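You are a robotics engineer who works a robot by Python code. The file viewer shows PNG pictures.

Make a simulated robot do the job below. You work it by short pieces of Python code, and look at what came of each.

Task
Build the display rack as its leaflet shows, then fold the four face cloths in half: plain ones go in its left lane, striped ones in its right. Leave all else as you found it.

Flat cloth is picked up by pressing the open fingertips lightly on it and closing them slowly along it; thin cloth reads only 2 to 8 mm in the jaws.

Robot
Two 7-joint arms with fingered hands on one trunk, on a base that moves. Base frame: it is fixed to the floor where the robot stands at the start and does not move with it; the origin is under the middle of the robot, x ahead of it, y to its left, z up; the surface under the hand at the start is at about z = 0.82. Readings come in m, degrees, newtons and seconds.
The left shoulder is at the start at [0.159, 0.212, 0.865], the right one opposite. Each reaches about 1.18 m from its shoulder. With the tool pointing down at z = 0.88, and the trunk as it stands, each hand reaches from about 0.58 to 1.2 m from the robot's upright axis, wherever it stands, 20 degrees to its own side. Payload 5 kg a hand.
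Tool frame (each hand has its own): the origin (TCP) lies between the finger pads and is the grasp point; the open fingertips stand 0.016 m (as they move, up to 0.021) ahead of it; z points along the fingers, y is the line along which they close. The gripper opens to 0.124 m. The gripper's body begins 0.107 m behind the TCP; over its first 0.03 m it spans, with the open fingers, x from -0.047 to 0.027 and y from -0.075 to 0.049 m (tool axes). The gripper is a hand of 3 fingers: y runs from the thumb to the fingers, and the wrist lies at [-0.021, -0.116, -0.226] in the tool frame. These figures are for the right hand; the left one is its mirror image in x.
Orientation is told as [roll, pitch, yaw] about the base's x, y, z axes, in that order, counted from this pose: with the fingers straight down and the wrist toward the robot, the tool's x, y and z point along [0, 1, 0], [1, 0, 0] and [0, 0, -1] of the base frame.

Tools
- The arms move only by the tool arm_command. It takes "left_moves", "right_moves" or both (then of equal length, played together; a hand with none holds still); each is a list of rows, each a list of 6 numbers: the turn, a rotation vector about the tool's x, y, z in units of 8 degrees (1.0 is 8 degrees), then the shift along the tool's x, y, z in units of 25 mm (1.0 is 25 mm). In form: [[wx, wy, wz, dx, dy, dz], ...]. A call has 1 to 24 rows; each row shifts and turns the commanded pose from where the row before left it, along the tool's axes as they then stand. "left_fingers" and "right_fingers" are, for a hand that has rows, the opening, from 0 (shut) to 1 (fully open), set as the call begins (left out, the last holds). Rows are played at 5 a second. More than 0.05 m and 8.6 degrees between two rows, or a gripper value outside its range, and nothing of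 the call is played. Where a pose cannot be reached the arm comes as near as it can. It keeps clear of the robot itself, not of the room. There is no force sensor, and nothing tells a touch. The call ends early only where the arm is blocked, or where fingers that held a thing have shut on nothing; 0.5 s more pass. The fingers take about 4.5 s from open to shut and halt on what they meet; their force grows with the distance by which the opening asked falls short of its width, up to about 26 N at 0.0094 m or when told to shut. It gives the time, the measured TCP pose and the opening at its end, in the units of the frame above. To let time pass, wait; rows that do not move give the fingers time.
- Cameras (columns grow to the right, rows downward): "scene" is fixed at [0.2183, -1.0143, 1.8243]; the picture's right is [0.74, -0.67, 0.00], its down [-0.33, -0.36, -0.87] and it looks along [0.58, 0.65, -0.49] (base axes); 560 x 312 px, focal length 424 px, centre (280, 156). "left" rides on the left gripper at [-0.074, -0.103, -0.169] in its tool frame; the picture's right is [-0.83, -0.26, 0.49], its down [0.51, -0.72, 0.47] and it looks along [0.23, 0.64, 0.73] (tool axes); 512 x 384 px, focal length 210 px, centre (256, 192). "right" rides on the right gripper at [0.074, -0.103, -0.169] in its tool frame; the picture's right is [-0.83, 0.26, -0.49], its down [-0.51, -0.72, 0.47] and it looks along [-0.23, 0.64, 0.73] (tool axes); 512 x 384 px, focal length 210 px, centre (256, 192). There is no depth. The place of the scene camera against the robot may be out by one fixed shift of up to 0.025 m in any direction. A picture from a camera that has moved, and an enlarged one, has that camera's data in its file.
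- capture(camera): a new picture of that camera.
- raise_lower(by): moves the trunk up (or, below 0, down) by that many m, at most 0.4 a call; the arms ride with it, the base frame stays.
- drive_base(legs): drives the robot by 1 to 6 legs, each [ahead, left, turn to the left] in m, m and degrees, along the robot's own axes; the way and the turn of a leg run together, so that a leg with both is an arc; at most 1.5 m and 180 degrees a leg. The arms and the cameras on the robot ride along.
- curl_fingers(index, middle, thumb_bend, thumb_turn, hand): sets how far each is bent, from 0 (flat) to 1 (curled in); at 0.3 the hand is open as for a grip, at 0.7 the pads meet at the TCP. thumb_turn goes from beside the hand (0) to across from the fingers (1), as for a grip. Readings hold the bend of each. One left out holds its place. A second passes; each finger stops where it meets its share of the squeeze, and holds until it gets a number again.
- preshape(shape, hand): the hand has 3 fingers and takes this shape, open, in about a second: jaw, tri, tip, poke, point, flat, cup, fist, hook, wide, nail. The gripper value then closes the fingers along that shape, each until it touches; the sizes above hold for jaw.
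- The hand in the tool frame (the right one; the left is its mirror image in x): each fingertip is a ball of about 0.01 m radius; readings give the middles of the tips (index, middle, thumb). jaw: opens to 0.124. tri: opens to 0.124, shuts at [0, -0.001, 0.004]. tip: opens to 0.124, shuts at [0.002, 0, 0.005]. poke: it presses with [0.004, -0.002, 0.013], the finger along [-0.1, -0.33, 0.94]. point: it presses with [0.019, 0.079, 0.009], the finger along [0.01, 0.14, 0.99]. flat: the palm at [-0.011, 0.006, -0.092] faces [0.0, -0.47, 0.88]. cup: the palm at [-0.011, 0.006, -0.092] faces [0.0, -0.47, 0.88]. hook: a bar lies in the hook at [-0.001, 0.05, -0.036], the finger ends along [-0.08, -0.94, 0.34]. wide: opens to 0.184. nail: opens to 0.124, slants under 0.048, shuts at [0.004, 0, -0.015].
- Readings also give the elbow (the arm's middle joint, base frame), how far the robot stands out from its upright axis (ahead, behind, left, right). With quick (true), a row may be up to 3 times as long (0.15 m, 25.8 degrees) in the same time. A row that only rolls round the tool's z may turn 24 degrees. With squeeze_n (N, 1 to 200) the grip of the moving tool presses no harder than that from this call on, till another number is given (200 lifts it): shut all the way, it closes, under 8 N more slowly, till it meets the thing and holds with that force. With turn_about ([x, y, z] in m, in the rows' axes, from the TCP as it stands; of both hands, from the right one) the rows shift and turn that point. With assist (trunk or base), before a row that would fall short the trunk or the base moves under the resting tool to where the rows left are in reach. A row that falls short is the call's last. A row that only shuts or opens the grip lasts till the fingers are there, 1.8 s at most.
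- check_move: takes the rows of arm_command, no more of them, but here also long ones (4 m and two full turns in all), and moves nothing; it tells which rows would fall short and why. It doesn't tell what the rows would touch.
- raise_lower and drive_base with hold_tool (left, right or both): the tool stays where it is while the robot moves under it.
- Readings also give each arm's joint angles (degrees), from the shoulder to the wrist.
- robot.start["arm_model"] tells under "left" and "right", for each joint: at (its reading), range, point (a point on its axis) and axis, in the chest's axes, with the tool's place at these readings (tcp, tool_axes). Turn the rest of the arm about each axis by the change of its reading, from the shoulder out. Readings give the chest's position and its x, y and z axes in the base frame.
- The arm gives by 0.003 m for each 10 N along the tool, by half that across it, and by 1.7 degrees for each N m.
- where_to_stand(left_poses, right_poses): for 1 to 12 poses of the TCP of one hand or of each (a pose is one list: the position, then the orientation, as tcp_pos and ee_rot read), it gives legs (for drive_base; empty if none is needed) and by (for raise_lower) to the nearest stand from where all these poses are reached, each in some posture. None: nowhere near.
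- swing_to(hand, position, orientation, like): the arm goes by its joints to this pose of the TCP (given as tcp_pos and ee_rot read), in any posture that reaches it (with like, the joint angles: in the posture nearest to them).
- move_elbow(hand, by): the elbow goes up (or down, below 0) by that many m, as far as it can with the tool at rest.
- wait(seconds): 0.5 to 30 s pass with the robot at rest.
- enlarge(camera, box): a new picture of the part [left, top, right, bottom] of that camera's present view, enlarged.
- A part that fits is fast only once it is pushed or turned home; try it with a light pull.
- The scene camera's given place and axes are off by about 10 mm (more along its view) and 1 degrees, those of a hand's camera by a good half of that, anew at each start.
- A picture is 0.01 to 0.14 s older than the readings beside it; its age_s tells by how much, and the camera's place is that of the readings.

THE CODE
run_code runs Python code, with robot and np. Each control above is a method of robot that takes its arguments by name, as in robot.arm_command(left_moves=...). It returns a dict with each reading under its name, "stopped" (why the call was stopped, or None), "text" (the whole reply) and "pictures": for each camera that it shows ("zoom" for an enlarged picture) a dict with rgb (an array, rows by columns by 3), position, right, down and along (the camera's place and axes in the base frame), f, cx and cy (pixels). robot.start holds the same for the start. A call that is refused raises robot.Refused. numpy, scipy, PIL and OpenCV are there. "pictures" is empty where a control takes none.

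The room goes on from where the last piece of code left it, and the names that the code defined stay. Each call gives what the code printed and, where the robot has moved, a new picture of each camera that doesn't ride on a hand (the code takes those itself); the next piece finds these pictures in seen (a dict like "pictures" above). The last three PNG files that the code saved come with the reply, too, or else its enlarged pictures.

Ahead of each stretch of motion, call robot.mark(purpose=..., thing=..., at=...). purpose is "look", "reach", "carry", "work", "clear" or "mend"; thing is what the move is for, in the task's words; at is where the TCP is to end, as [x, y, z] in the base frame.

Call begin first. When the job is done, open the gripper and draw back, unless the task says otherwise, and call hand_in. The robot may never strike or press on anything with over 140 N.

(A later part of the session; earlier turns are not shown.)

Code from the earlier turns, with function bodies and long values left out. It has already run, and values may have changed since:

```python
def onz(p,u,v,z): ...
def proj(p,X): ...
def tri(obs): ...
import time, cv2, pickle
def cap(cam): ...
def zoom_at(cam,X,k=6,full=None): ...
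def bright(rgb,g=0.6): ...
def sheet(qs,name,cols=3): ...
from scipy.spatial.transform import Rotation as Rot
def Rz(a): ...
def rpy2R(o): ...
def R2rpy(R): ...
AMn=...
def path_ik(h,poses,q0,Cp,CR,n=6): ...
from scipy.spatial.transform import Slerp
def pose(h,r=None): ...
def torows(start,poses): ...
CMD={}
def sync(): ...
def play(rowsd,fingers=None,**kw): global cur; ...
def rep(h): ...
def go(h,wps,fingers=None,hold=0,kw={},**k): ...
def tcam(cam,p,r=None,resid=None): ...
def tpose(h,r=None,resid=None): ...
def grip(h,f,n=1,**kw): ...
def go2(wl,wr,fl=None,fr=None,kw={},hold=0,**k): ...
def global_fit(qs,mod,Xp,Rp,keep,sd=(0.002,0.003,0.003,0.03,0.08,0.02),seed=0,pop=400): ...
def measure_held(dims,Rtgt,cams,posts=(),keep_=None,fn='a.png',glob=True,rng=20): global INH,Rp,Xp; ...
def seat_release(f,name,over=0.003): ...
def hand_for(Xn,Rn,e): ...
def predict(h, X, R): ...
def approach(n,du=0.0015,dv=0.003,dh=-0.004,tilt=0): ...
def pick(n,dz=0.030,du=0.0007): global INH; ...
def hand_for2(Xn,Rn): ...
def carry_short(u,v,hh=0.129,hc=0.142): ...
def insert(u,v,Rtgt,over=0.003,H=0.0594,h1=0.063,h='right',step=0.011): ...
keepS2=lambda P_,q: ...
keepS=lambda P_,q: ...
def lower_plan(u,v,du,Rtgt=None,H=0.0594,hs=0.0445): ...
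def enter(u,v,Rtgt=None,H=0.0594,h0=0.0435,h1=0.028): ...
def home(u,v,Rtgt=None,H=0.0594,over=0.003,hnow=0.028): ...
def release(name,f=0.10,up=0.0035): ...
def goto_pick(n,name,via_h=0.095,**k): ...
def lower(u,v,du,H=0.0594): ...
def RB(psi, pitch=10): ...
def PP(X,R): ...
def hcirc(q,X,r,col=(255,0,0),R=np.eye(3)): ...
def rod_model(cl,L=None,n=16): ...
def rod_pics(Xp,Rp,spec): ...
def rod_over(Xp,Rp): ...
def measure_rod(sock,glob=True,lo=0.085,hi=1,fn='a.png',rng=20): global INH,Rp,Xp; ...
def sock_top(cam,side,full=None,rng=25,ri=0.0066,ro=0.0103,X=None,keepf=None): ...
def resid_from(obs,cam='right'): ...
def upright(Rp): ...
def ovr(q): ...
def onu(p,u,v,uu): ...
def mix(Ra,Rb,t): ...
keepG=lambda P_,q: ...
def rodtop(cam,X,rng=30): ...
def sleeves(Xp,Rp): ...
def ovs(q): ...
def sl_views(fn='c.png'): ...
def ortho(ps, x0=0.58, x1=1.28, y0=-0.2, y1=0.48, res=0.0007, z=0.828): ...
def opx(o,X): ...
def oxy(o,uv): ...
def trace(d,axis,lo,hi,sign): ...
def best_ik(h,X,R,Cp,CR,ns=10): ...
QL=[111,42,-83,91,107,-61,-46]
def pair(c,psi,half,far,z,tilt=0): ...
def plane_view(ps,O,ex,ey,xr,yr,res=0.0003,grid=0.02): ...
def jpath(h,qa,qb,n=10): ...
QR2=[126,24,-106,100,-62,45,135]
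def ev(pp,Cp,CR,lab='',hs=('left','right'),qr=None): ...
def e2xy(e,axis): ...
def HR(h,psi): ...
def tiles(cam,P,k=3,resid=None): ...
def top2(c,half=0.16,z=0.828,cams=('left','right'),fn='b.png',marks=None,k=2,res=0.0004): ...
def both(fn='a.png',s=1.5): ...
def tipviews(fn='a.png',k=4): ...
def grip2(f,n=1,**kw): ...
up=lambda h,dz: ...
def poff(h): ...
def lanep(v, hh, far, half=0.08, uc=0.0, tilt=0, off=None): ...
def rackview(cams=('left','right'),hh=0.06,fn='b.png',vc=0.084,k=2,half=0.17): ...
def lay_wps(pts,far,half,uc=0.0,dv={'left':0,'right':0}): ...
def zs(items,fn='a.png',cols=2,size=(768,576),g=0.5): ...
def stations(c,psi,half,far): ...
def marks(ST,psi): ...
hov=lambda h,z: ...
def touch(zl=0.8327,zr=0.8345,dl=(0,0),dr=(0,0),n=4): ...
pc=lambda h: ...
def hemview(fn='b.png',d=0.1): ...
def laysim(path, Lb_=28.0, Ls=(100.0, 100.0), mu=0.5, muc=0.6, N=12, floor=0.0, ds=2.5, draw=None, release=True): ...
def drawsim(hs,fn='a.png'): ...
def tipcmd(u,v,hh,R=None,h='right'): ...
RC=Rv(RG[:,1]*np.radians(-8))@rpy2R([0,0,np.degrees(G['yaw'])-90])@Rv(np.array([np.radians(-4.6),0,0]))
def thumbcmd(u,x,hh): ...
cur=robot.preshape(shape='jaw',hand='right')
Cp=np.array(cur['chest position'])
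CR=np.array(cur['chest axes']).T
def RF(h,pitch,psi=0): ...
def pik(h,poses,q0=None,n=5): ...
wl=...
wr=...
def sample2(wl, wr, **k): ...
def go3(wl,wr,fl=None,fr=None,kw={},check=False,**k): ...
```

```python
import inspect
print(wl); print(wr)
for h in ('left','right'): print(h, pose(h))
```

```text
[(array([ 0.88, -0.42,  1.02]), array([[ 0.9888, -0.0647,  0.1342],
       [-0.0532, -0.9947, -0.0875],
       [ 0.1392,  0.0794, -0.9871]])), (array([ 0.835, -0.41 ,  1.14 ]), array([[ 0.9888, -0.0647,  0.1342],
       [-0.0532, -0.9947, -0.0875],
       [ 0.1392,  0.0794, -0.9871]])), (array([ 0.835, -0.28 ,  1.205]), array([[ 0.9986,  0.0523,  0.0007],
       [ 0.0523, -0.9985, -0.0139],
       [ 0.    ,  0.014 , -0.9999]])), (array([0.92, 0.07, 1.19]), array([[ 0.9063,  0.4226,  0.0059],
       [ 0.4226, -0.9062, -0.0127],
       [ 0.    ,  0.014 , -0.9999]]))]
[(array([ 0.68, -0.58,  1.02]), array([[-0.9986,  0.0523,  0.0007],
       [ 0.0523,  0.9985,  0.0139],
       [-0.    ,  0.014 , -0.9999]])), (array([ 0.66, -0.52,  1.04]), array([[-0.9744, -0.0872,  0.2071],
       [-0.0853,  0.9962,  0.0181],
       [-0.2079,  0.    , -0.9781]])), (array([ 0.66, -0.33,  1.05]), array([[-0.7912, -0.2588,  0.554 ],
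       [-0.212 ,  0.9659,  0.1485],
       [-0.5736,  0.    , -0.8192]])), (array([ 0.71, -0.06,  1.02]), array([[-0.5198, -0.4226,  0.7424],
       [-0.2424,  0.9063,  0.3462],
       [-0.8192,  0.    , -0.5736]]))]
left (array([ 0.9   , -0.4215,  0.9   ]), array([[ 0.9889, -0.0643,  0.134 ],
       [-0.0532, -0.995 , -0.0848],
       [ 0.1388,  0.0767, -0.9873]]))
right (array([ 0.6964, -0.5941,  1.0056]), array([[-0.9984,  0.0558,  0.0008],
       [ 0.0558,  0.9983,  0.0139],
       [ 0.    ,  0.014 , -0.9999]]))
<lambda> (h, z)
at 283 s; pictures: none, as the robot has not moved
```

```python
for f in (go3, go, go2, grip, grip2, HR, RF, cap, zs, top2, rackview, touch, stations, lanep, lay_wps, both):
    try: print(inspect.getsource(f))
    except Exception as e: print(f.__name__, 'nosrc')
from PIL import Image
ps={c:cap(c) for c in ('scene','left','right')}
print(type(ps['scene']), ps['scene'].keys() if isinstance(ps['scene'],dict) else None)
both('a.png')
Image.fromarray(ps['scene']['rgb']).resize((1120,624),Image.LANCZOS).save('b.png')
```

```text
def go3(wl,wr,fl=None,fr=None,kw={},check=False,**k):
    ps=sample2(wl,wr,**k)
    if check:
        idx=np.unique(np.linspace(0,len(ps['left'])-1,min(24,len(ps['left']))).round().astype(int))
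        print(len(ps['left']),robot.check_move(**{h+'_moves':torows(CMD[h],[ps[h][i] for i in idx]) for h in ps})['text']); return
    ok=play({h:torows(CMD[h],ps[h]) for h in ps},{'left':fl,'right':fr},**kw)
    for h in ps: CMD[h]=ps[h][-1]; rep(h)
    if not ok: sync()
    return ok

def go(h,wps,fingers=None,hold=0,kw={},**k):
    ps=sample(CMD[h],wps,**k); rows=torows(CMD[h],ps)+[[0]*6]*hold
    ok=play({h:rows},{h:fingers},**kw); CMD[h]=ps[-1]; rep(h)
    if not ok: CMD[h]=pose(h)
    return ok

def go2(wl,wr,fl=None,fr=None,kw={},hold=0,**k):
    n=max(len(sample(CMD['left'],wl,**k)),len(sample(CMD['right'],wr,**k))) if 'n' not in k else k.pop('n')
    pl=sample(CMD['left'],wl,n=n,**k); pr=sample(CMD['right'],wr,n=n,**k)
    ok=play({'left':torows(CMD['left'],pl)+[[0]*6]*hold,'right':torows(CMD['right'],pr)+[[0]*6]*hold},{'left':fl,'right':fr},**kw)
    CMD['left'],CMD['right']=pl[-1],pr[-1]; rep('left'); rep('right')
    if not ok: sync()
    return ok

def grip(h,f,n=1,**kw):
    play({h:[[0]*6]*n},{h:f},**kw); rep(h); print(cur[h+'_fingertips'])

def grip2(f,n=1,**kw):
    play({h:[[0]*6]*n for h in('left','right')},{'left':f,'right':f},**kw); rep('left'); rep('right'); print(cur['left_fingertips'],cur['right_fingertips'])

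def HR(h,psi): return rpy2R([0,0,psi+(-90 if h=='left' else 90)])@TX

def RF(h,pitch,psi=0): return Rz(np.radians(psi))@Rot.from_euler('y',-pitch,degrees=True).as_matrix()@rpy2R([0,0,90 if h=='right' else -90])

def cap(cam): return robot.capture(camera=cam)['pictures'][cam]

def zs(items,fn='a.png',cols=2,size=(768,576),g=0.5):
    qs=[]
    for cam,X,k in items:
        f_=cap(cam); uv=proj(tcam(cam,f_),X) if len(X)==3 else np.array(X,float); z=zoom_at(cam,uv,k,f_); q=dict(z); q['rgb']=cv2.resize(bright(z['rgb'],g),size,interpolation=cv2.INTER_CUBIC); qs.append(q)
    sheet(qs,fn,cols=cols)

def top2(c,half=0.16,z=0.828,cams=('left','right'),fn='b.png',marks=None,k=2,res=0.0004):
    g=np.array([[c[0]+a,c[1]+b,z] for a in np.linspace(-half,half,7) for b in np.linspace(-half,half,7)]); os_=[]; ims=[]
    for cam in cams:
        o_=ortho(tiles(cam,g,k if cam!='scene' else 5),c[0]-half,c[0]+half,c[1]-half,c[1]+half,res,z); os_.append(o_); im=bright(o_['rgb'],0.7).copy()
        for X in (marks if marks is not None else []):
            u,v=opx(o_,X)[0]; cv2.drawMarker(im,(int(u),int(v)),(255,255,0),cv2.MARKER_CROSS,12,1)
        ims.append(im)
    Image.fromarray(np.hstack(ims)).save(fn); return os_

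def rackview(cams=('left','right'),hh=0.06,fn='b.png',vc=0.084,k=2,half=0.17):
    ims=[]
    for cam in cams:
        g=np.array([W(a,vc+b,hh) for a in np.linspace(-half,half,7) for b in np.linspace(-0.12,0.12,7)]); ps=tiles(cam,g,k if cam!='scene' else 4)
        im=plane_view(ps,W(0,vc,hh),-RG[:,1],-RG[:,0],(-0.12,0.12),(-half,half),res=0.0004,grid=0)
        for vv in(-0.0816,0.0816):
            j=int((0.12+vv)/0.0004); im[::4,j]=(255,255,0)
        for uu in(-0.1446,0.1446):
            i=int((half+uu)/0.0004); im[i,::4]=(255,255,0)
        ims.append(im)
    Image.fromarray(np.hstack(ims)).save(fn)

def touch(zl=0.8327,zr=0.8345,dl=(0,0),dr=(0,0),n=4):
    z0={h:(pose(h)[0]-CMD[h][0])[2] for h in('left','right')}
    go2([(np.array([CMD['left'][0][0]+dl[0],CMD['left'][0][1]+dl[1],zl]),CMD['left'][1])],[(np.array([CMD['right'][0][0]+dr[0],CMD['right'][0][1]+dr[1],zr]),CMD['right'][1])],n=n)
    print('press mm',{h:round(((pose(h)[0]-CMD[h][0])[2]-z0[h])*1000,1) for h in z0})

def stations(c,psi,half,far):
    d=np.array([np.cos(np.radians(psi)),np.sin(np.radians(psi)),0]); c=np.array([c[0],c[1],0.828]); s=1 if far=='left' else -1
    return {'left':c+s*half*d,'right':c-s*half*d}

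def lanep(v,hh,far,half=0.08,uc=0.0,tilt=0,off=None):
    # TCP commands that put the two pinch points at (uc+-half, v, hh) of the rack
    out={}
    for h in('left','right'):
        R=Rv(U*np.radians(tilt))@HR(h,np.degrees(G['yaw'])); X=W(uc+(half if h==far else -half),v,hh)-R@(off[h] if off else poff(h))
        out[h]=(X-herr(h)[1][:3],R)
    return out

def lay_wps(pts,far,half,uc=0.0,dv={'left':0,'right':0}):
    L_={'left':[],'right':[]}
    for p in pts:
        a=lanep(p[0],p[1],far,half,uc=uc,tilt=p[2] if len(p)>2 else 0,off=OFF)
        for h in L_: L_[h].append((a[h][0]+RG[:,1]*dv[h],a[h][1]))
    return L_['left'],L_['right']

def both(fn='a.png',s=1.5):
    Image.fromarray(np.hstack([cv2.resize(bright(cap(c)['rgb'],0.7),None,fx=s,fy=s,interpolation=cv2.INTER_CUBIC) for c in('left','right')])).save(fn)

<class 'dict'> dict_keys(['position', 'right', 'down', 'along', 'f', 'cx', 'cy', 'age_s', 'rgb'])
at 283 s; pictures: a.png, b.png
```

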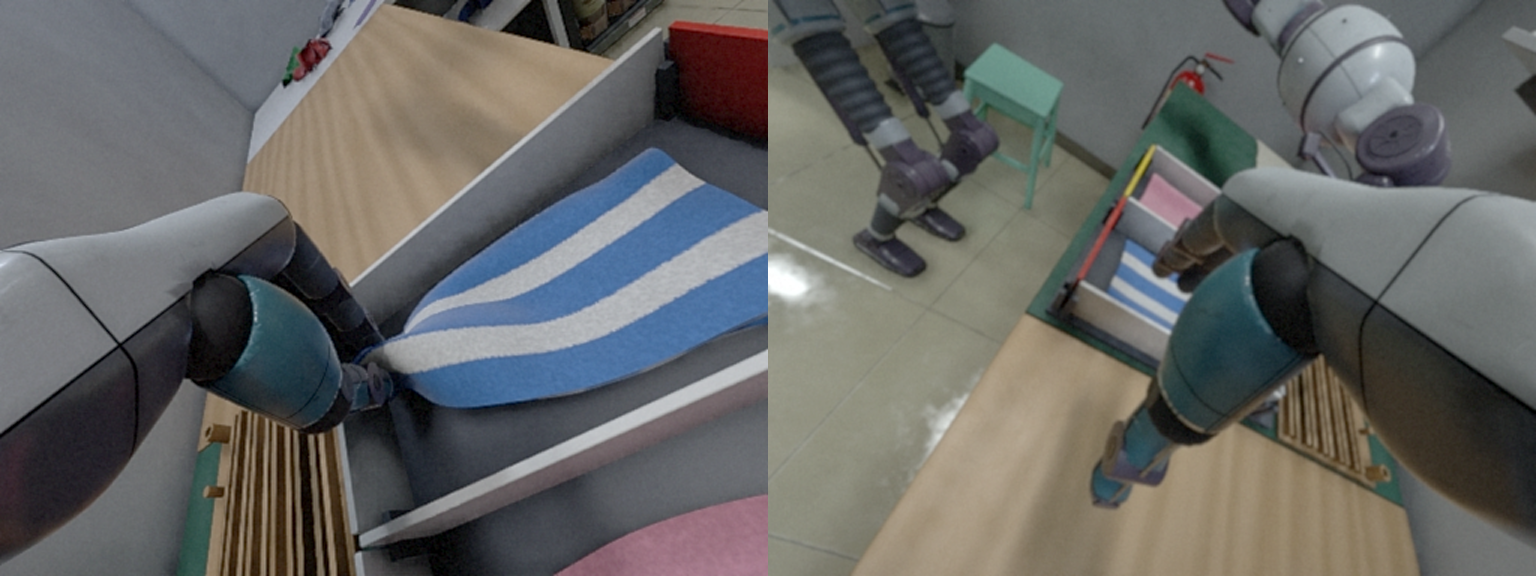

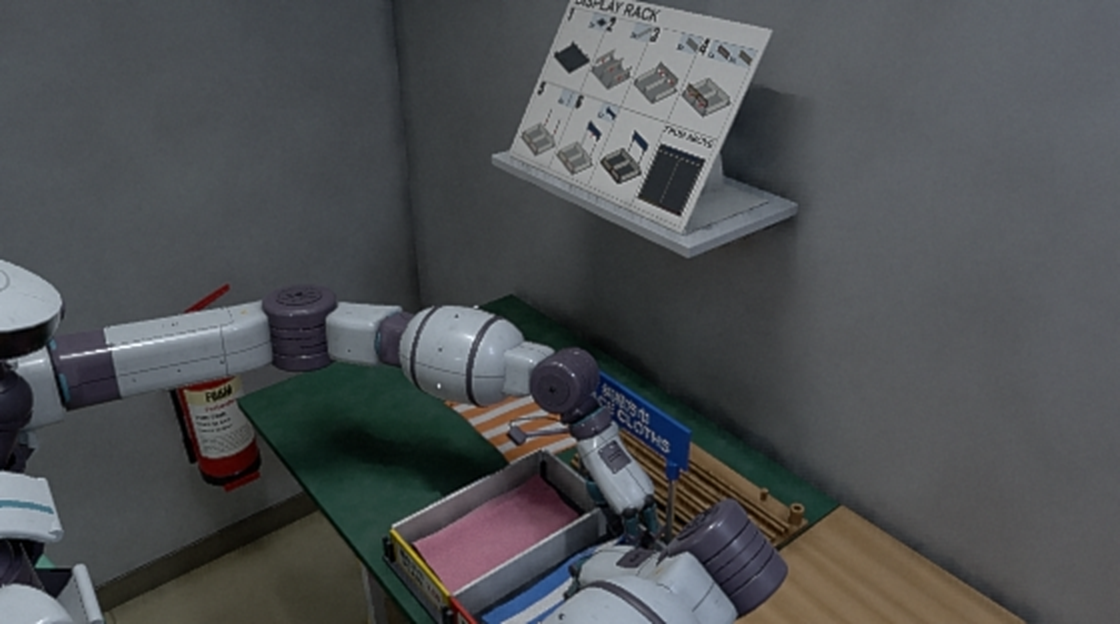

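```python
robot.mark(purpose='mend',thing='blue striped face cloth',at=[0.835,-0.41,1.16])
WL,WR=list(wl),list(wr)
ok=go3([WL[0],(np.array([0.835,-0.41,1.16]),WL[1][1])],[WR[0],(np.array([0.66,-0.56,1.04]),WR[1][1])],fr=0.5,step=0.04)
print(ok)
both('a.png')
zs([('scene',np.array([0.835,-0.41,1.02]),3)],'b.png',cols=1,size=(1120,624))
```

```text
t=284.8 left [ 0.8332 -0.4097  1.1611] [8.1, -4.4, -93.7] gap 0.0 off [-1.8  0.3  1.1] mm [ 0.2 -0.1  0. ] q [135.0, 1.4, -79.5, 68.0, 104.9, -63.0, -22.4] elbz 1.263
t=284.8 right [ 0.6596 -0.5608  1.039 ] [-12.3, 0.0, 95.0] gap 0.061 off [-0.4 -0.8 -1. ] mm [ 0.  -0.3  0. ] q [125.5, 84.3, -79.8, 98.1, -51.6, 88.6, 92.7] elbz 1.165
True
at 286 s; pictures: scene, a.png, b.png
```

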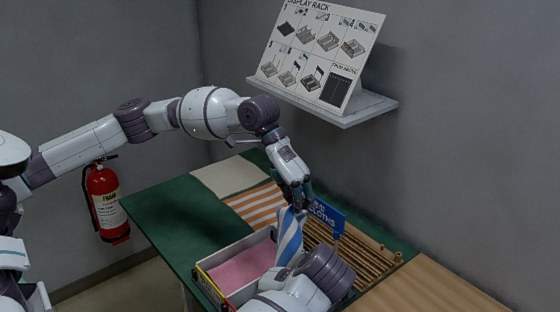

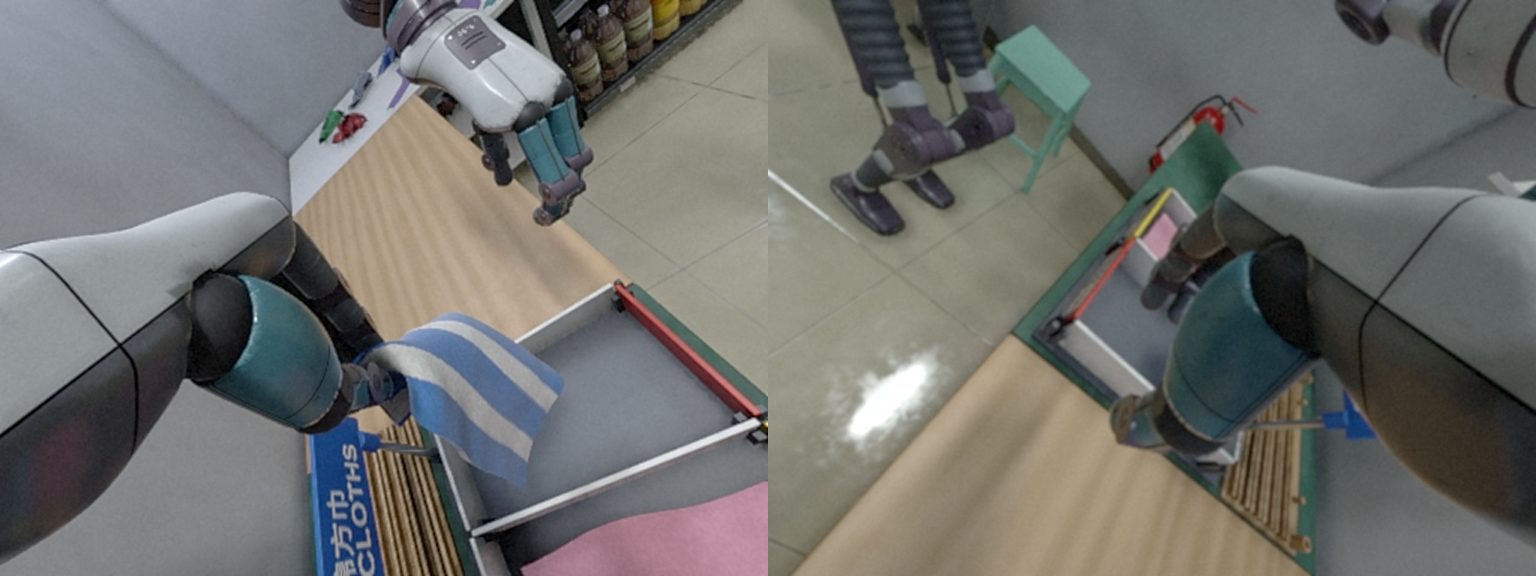

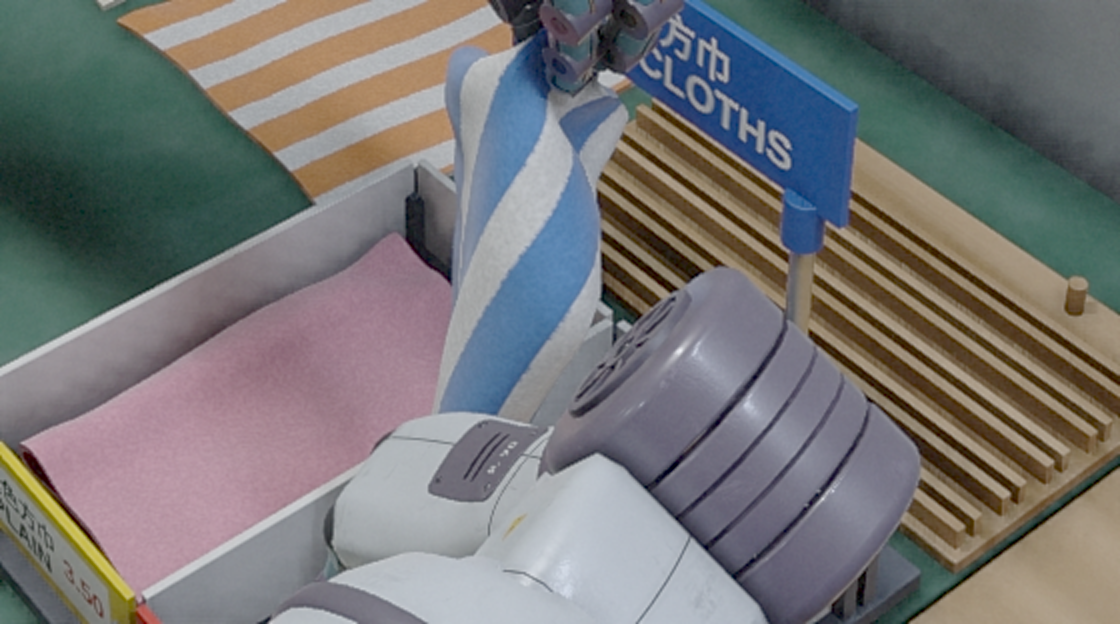

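```python
zs([('left',(310,265),3),('left',(265,250),6),('scene',(295,210),6),('right',(290,270),2)],'a.png')
```

```text
at 288 s; pictures: a.png
```

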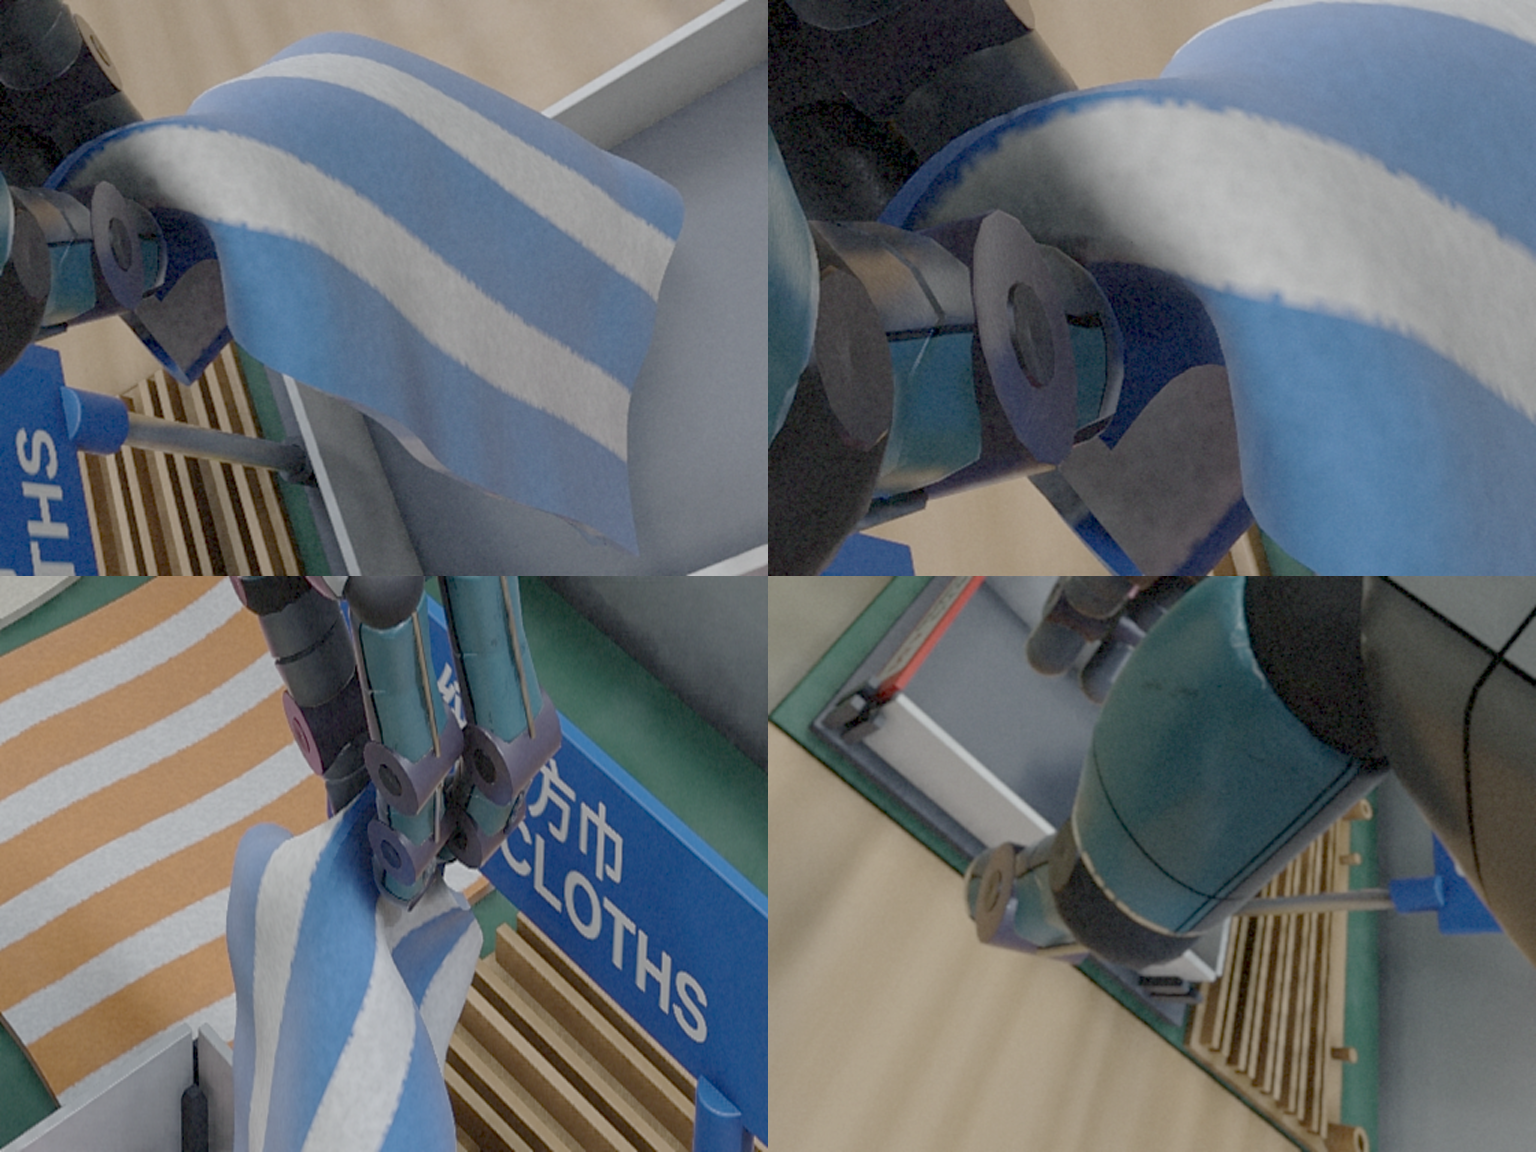

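```python
robot.mark(purpose='mend',thing='blue striped face cloth',at=[0.92,0.07,1.19])
ok=go3(WL[2:],WR[2:],step=0.04)
print(ok)
robot.wait(seconds=0.5)
both('a.png')
zs([('scene',np.array([0.92,0.07,1.05]),4)],'b.png',cols=1,size=(1120,624))
```

```text
t=291.6 left [0.9189 0.0701 1.1903] [-0.3, -0.6, -65.0] gap 0.0 off [-1.1  0.1  0.3] mm [ 0.1  0.4 -0. ] q [135.9, 45.8, -77.9, 87.3, 108.4, -75.4, -14.1] elbz 1.2449
t=291.6 right [ 0.7095 -0.0604  1.0186] [-55.0, 0.2, 114.9] gap 0.0615 off [-0.5 -0.4 -1.4] mm [-0.2 -0.1 -0.1] q [121.6, 58.4, -87.3, 134.5, -94.0, 29.2, 118.2] elbz 1.1521
True
at 293 s; pictures: scene, a.png, b.png
```

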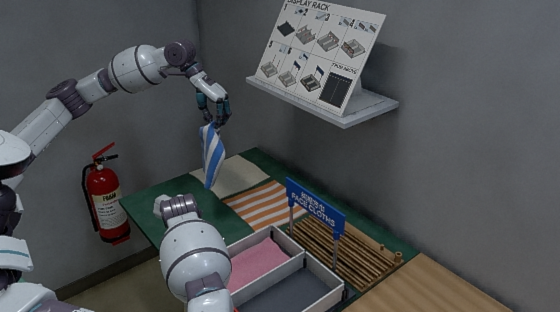

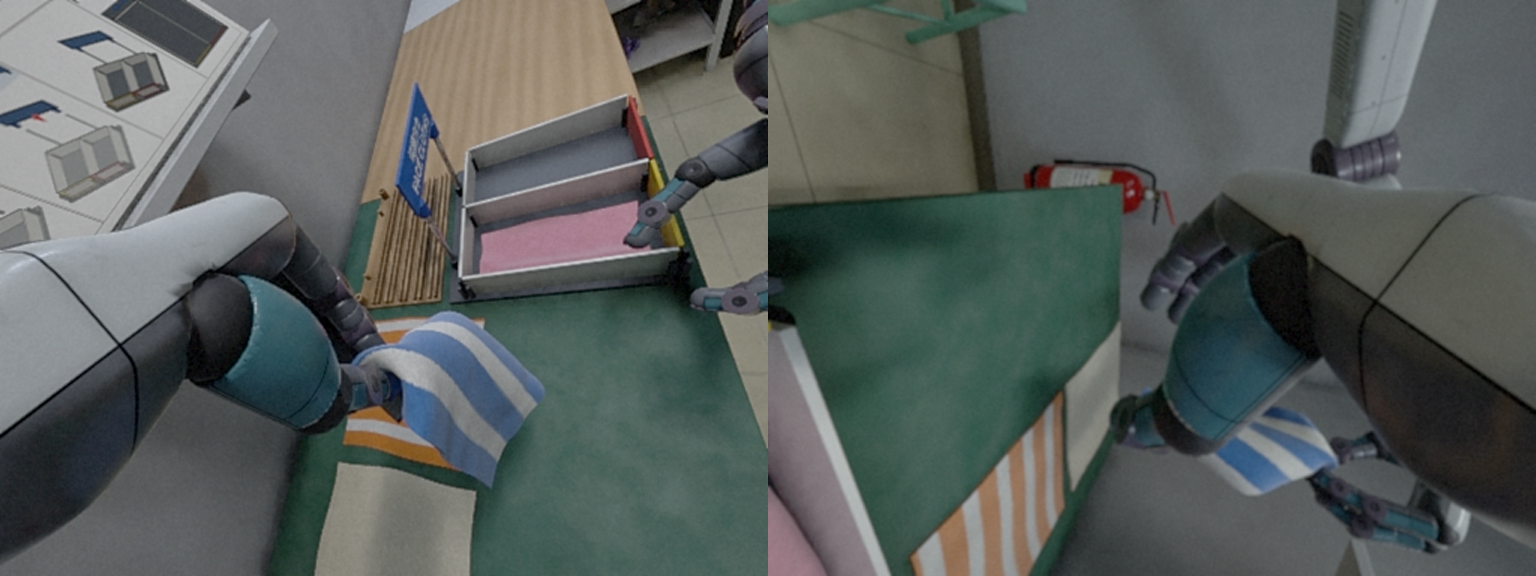

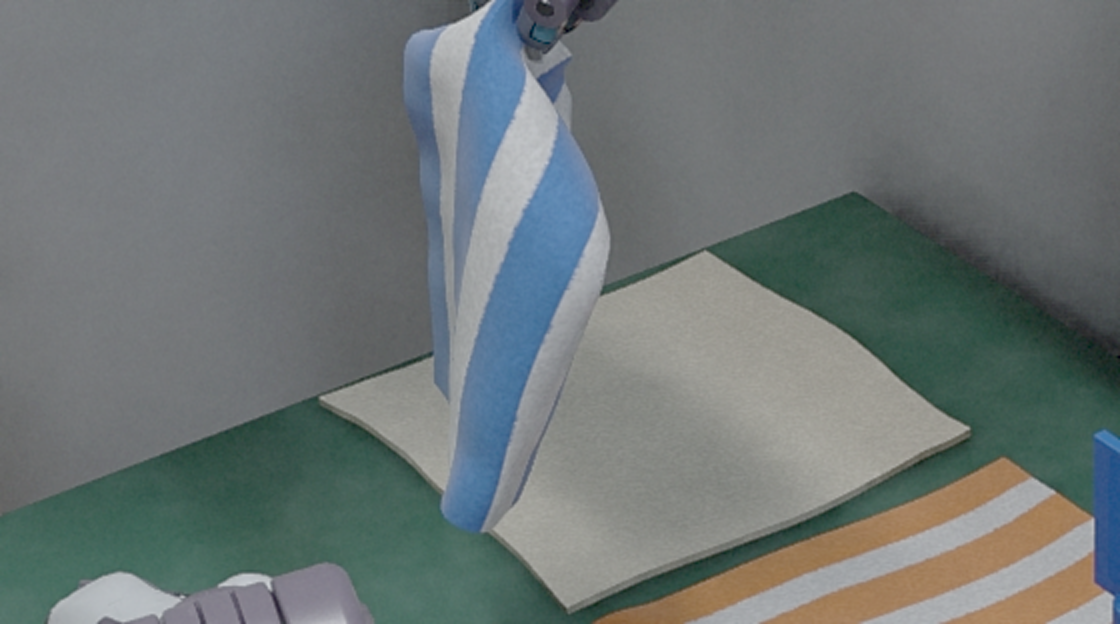

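```python
zs([('left',(320,280),3),('right',(310,290),2.5),('scene',(210,160),4),('scene',(208,175),8)],'a.png')
```

```text
at 295 s; pictures: a.png
```

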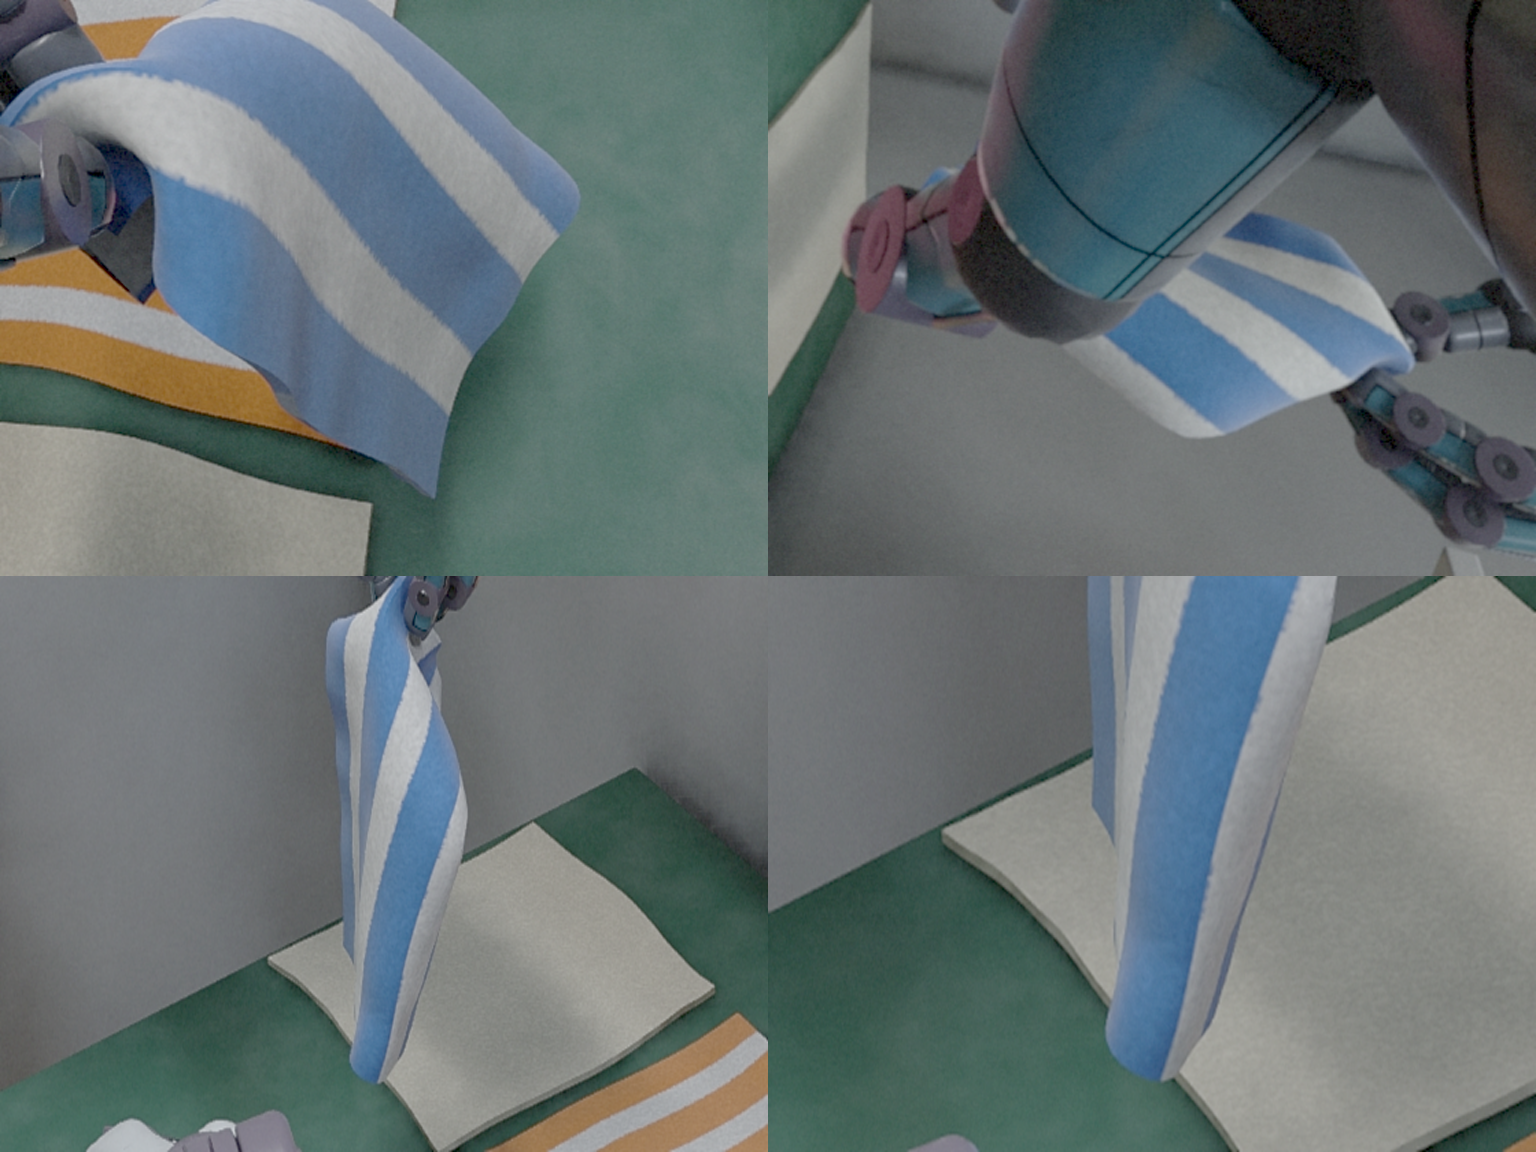

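```python
def zs2(items,fn='a.png',cols=2,size=(768,576),g=0.5):
    # like zs, but returns calibrated cameras for the sheet's pixels
    qs=[]
    for cam,X,k in items:
        f_=cap(cam); uv=proj(tcam(cam,f_),X) if len(X)==3 else np.array(X,float); z=tcam(cam,zoom_at(cam,uv,k,f_)); q=dict(z)
        H,W_=z['rgb'].shape[:2]; s=max(size[0]/W_,size[1]/H); im=cv2.resize(bright(z['rgb'],g),None,fx=s,fy=s,interpolation=cv2.INTER_CUBIC)
        ox=(im.shape[1]-size[0])//2; oy=(im.shape[0]-size[1])//2
        q['rgb']=im[oy:oy+size[1],ox:ox+size[0]]; q['f']=z['f']*s; q['cx']=z['cx']*s-ox; q['cy']=z['cy']*s-oy; qs.append(q)
    return sheet(qs,fn,cols=cols)
Q=zs2([('left',(320,280),3),('right',(290,280),3),('scene',(210,160),4),('scene',(208,175),6)],'a.png')
print([ (q['f'],q['cx'],q['cy']) for q in Q])
```

```text
[(945.5999999999999, 96.0, -108.0), (945.5999999999999, 999.0, -108.0), (3128.6769230769232, 900.8461538461538, 834.4615384615385), (4659.692307692308, 1943.7384615384615, 655.0153846153846)]
at 295 s; pictures: a.png
```

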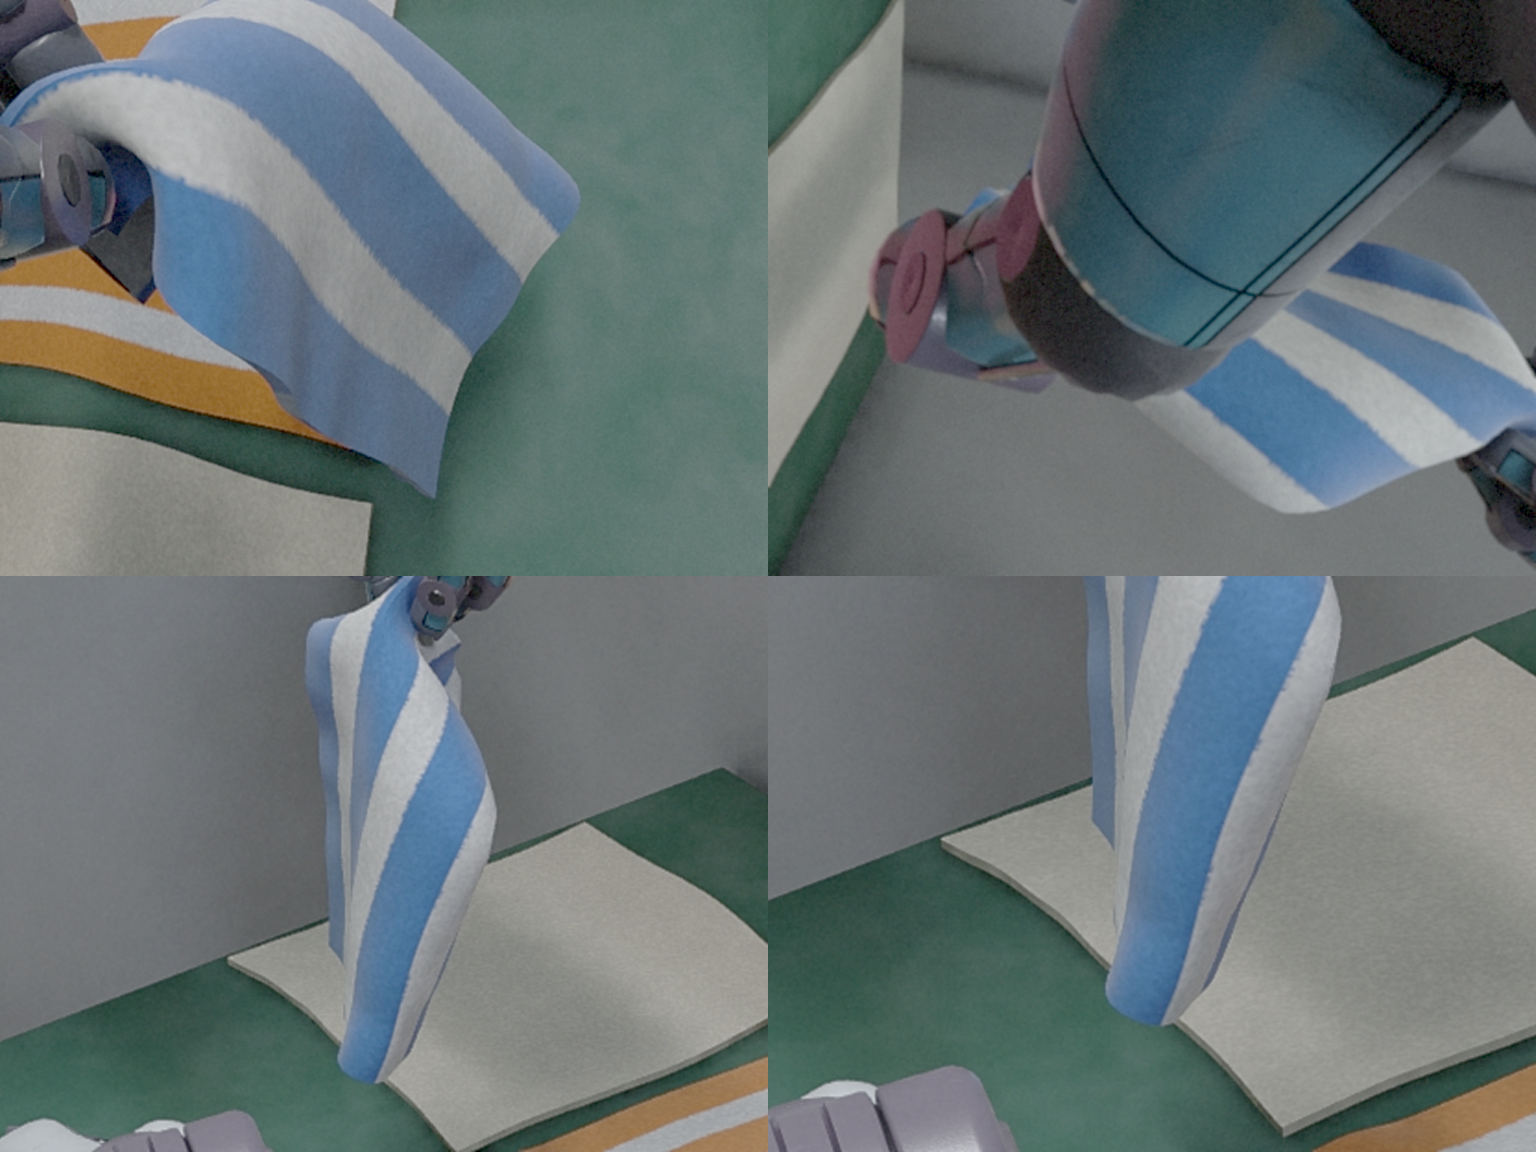

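```python
C2,r=tri([(Q[0],433,497),(Q[3],1093,821)]); print('C2',C2.round(4),r)
Fn,r=tri([(Q[0],578,205),(Q[3],1108,995)]); print('fold low',Fn.round(4),r)
T3,r=tri([(Q[0],146,302),(Q[2],461,642)]); print('C3?',T3.round(4),r)
print(tpose('left')[0], tpose('right')[0])
print(proj(Q[1],C2),proj(Q[1],Fn))
# lower edge points along left rays at plausible heights
for uv,z in (((449,413),0.975),((471,355),0.965),((521,283),0.955),((558,234),0.945)):
    print(uv,onz(Q[0],*uv,z).round(3))
for k in ('CORN','corners','CB','blue','cloths'):
    print(k, k in globals())
```

```text
C2 [0.8909 0.1363 0.9945] [0.0015140333178781512, 0.0015140333178779455]
fold low [0.8377 0.0459 0.9953] [0.0015273240994611514, 0.001527324099461029]
C3? [0.9376 0.0972 1.149 ] [0.017042497407151407, 0.01704249740715108]
[0.9188 0.0692 1.1909] [ 0.7095 -0.0598  1.0203]
[1035.3739  161.163 ] [988.9537 199.893 ]
(449, 413) [0.89  0.111 0.975]
(471, 355) [0.883 0.091 0.965]
(521, 283) [0.865 0.064 0.955]
(558, 234) [0.852 0.044 0.945]
CORN False
corners False
CB False
blue False
cloths False
at 295 s; pictures: none, as the robot has not moved
```

```python
print(AMn['left']['rng'].tolist()); print(AMn['right']['rng'].tolist())
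print(cur["left joints allow a turn about the tool's z of"],cur["right joints allow a turn about the tool's z of"],cur['trunk travel left (down, up)'],cur['chest position'],cur['chest axes'])
Cp=np.array(cur['chest position']); CR=np.array(cur['chest axes']).T; print(CR)
print('left yaw +'); pik('left',[(np.array([0.92,0.07,1.19]),HR('left',p)) for p in range(45,200,20)])
print('left yaw -'); pik('left',[(np.array([0.92,0.07,1.19]),HR('left',p)) for p in range(5,-130,-20)])
for pitch in (55,75):
    print('right psi + pitch',pitch); pik('right',[(np.array([0.85,0.05,1.0]),RF('right',pitch,p)) for p in range(25,110,20)])
    print('right psi -'); pik('right',[(np.array([0.85,0.10,1.0]),RF('right',pitch,p)) for p in range(5,-70,-20)])
```

```text
[[-66.0, 170.0], [-23.0, 147.0], [-147.0, 147.0], [2.0, 144.0], [-164.0, 164.0], [-115.0, 115.0], [-172.0, 172.0]]
[[-66.0, 170.0], [-23.0, 147.0], [-147.0, 147.0], [2.0, 144.0], [-164.0, 164.0], [-115.0, 115.0], [-172.0, 172.0]]
[90.0, -190.0] [30.0, -180.0] [-0.348, 0.216] [0.1834, -0.0126, 1.1663] [[0.8374, -0.0869, -0.5396], [0.1031, 0.9947, -0.0001], [0.5367, -0.0556, 0.8419]]
[[ 0.8374  0.1031  0.5367]
 [-0.0869  0.9947 -0.0556]
 [-0.5396 -0.0001  0.8419]]
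left yaw +
left [0.92 0.07 1.19] e0 m36@6 [131, 46, -69, 94, 91, -79, 11] [0.6  0.48 1.22]
left [0.92 0.07 1.19] e0 m32@6 [132, 46, -71, 99, 79, -83, 34] [0.6  0.48 1.23]
left [0.92 0.07 1.19] e0 m26@6 [137, 44, -78, 101, 73, -89, 56] [0.61 0.47 1.26]
left [0.92 0.07 1.19] e0 m19@6 [144, 41, -87, 100, 72, -96, 76] [0.61 0.44 1.3 ]
left [0.92 0.07 1.19] e0 m12@6 [151, 36, -97, 97, 76, -103, 95] [0.61 0.41 1.35]
left [0.92 0.07 1.19] e0 m8@6 [157, 30, -107, 91, 85, -107, 112] [0.61 0.36 1.39]
left [0.92 0.07 1.19] e0 m4@6 [160, 23, -116, 83, 96, -111, 127] [0.6  0.32 1.42]
left [0.92 0.07 1.19] e0 m0@6 [162, 17, -124, 75, 108, -115, 141] [0.6  0.27 1.44]
left yaw -
left [0.92 0.07 1.19] e0 m28@6 [128, 41, -66, 79, 112, -87, -34] [0.63 0.44 1.21]
left [0.92 0.07 1.19] e0 m19@6 [130, 37, -70, 71, 121, -96, -55] [0.65 0.41 1.22]
left [0.92 0.07 1.19] e0 m10@6 [135, 32, -78, 62, 130, -105, -75] [0.66 0.38 1.25]
left [0.92 0.07 1.19] e0 m0@6 [140, 27, -90, 54, 137, -115, -96] [0.66 0.33 1.29]
left [0.92 0.07 1.19] e4 m0@5 [158, 15, -136, 51, 164, -115, -133] [0.63 0.26 1.4 ]
left [0.92 0.07 1.19] e20 m0@3 [162, 10, -147, 55, 163, -115, -156] [0.61 0.22 1.44]
left [0.92 0.07 1.19] e28 m0@6 [164, 9, -144, 60, 151, -115, -172] [0.6  0.21 1.45]
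right psi + pitch 55
right [0.85 0.05 1.  ] e0 m32@4 [112, 37, -79, 112, -97, 35, 114] [ 0.55 -0.52  1.09]
right [0.85 0.05 1.  ] e0 m42@4 [107, 34, -70, 102, -66, 49, 74] [ 0.55 -0.5   1.05]
right [0.85 0.05 1.  ] e0 m46@6 [106, 28, -67, 89, -52, 69, 52] [ 0.58 -0.46  1.05]
right [0.85 0.05 1.  ] e0 m28@6 [115, 22, -78, 74, -38, 87, 32] [ 0.61 -0.42  1.1 ]
right [0.85 0.05 1.  ] e0 m11@6 [126, 12, -98, 58, -23, 104, 10] [ 0.64 -0.34  1.18]
right psi -
right [0.85 0.1  1.  ] e0 m24@5 [86, 16, -51, 117, -140, 68, 135] [ 0.56 -0.37  0.9 ]
right [0.85 0.1  1.  ] e0 m2@5 [86, 9, -54, 117, -162, 82, 153] [ 0.57 -0.32  0.89]
right [0.85 0.1  1.  ] e30 m0@5 [98, 8, -64, 112, -164, 95, 172] [ 0.61 -0.3   0.97]
right [0.85 0.1  1.  ] e92 m0@5 [100, 1, -61, 103, -164, 109, 172] [ 0.63 -0.25  0.99]
right psi + pitch 75
right [0.85 0.05 1.  ] e0 m27@4 [94, 38, -66, 117, -116, 27, 108] [ 0.51 -0.53  0.98]
right [0.85 0.05 1.  ] e0 m38@4 [95, 37, -63, 106, -63, 38, 53] [ 0.51 -0.52  0.98]
right [0.85 0.05 1.  ] e0 m52@6 [95, 30, -58, 92, -47, 63, 34] [ 0.54 -0.48  0.97]
right [0.85 0.05 1.  ] e0 m30@6 [104, 24, -68, 75, -34, 85, 19] [ 0.59 -0.43  1.02]
right [0.85 0.05 1.  ] e0 m9@6 [118, 14, -91, 56, -16, 106, 1] [ 0.64 -0.35  1.11]
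right psi -
right [0.85 0.1  1.  ] e0 m7@5 [67, 8, -41, 121, -157, 60, 112] [ 0.46 -0.3   0.78]
right [0.85 0.1  1.  ] e45 m0@5 [110, 20, -82, 120, -164, 71, 172] [ 0.61 -0.4   1.06]
right [0.85 0.1  1.  ] e79 m0@5 [110, 10, -78, 113, -164, 93, 172] [ 0.64 -0.33  1.05]
right [0.85 0.1  1.  ] e116 m0@5 [112, 1, -78, 101, -164, 110, 172] [ 0.65 -0.25  1.07]
at 295 s; pictures: none, as the robot has not moved
```

```python
PL=np.array([0.92,0.11,1.18]); dpsi=125
off=Rz(np.radians(dpsi))@(C2-tpose('left')[0]); C2e=PL+off; print('C2 expected',C2e.round(3))
RR=RF('right',70,22); XR=C2e+np.array([0,0,0.012])-0.10*RR[:,2]; print(XR)
wl=[(np.array([0.92,0.09,1.185]),HR('left',25+dpsi/2)),(PL,HR('left',25+dpsi))]
wr=[((CMD['right'][0]+XR)/2-np.array([0.01,0,0]),RF('right',62,24)),(XR,RR)]
go3(wl,wr,check=True)
pik('right',wr+[(C2e,RR)]); pik('left',wl)
```

```text
C2 expected [0.881 0.049 0.984]
[0.7939 0.0134 1.0298]
20 every row is in reach
left fingertips at the last pose, as now bent (base frame): [[0.926, 0.115, 1.176], [0.908, 0.124, 1.176], [0.907, 0.098, 1.177]]
right fingertips at the last pose, as now bent (base frame): [[0.78, 0.051, 1.02], [0.787, 0.055, 1.042], [0.812, -0.025, 1.028]]
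right [ 0.742 -0.023  1.025] e0 m12@4 [105, 52, -70, 132, -108, 34, 122] [ 0.45 -0.61  1.07]
right [0.794 0.013 1.03 ] e0 m17@4 [88, 40, -54, 127, -119, 41, 115] [ 0.48 -0.54  0.95]
right [0.881 0.049 0.984] e0 m31@4 [85, 30, -54, 113, -116, 40, 102] [ 0.51 -0.48  0.91]
left [0.92  0.09  1.185] e0 m26@6 [138, 46, -79, 102, 73, -89, 57] [0.6  0.48 1.26]
left [0.92 0.11 1.18] e0 m6@6 [157, 33, -109, 92, 85, -109, 115] [0.6  0.39 1.38]
at 295 s; pictures: scene
```

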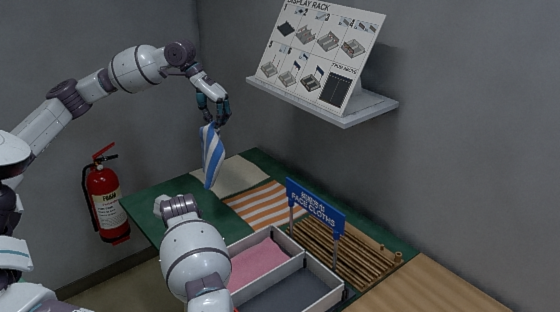

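```python
robot.mark(purpose='mend',thing='blue striped face cloth',at=XR.round(3).tolist())
ok=go3(wl,wr,fr=0.35); print(ok, cur['right_elbow'])
Q=zs2([('left',(310,280),2.5),('right',(200,290),2),('scene',C2e+np.array([0.03,0,0.07]),4),('right',(256,192),1)],'a.png')
```

```text
t=299.7 left [0.919  0.1104 1.1803] [0.2, -0.9, 59.9] gap 0.0 off [-1.   0.4  0.3] mm [ 0.2  0.1 -0.1] q [151.7, 33.7, -100.9, 92.0, 80.0, -113.7, 114.0] elbz 1.3522
t=299.7 right [0.7934 0.0133 1.0289] [-69.9, 0.0, 112.2] gap 0.0445 off [-0.4996 -0.0721 -0.8959] mm [-0.   0.1  0.2] q [111.4, 46.9, -81.2, 127.4, -126.7, 24.5, 134.5] elbz 1.091
True [0.49, -0.5841, 1.091]
at 300 s; pictures: scene, a.png
```

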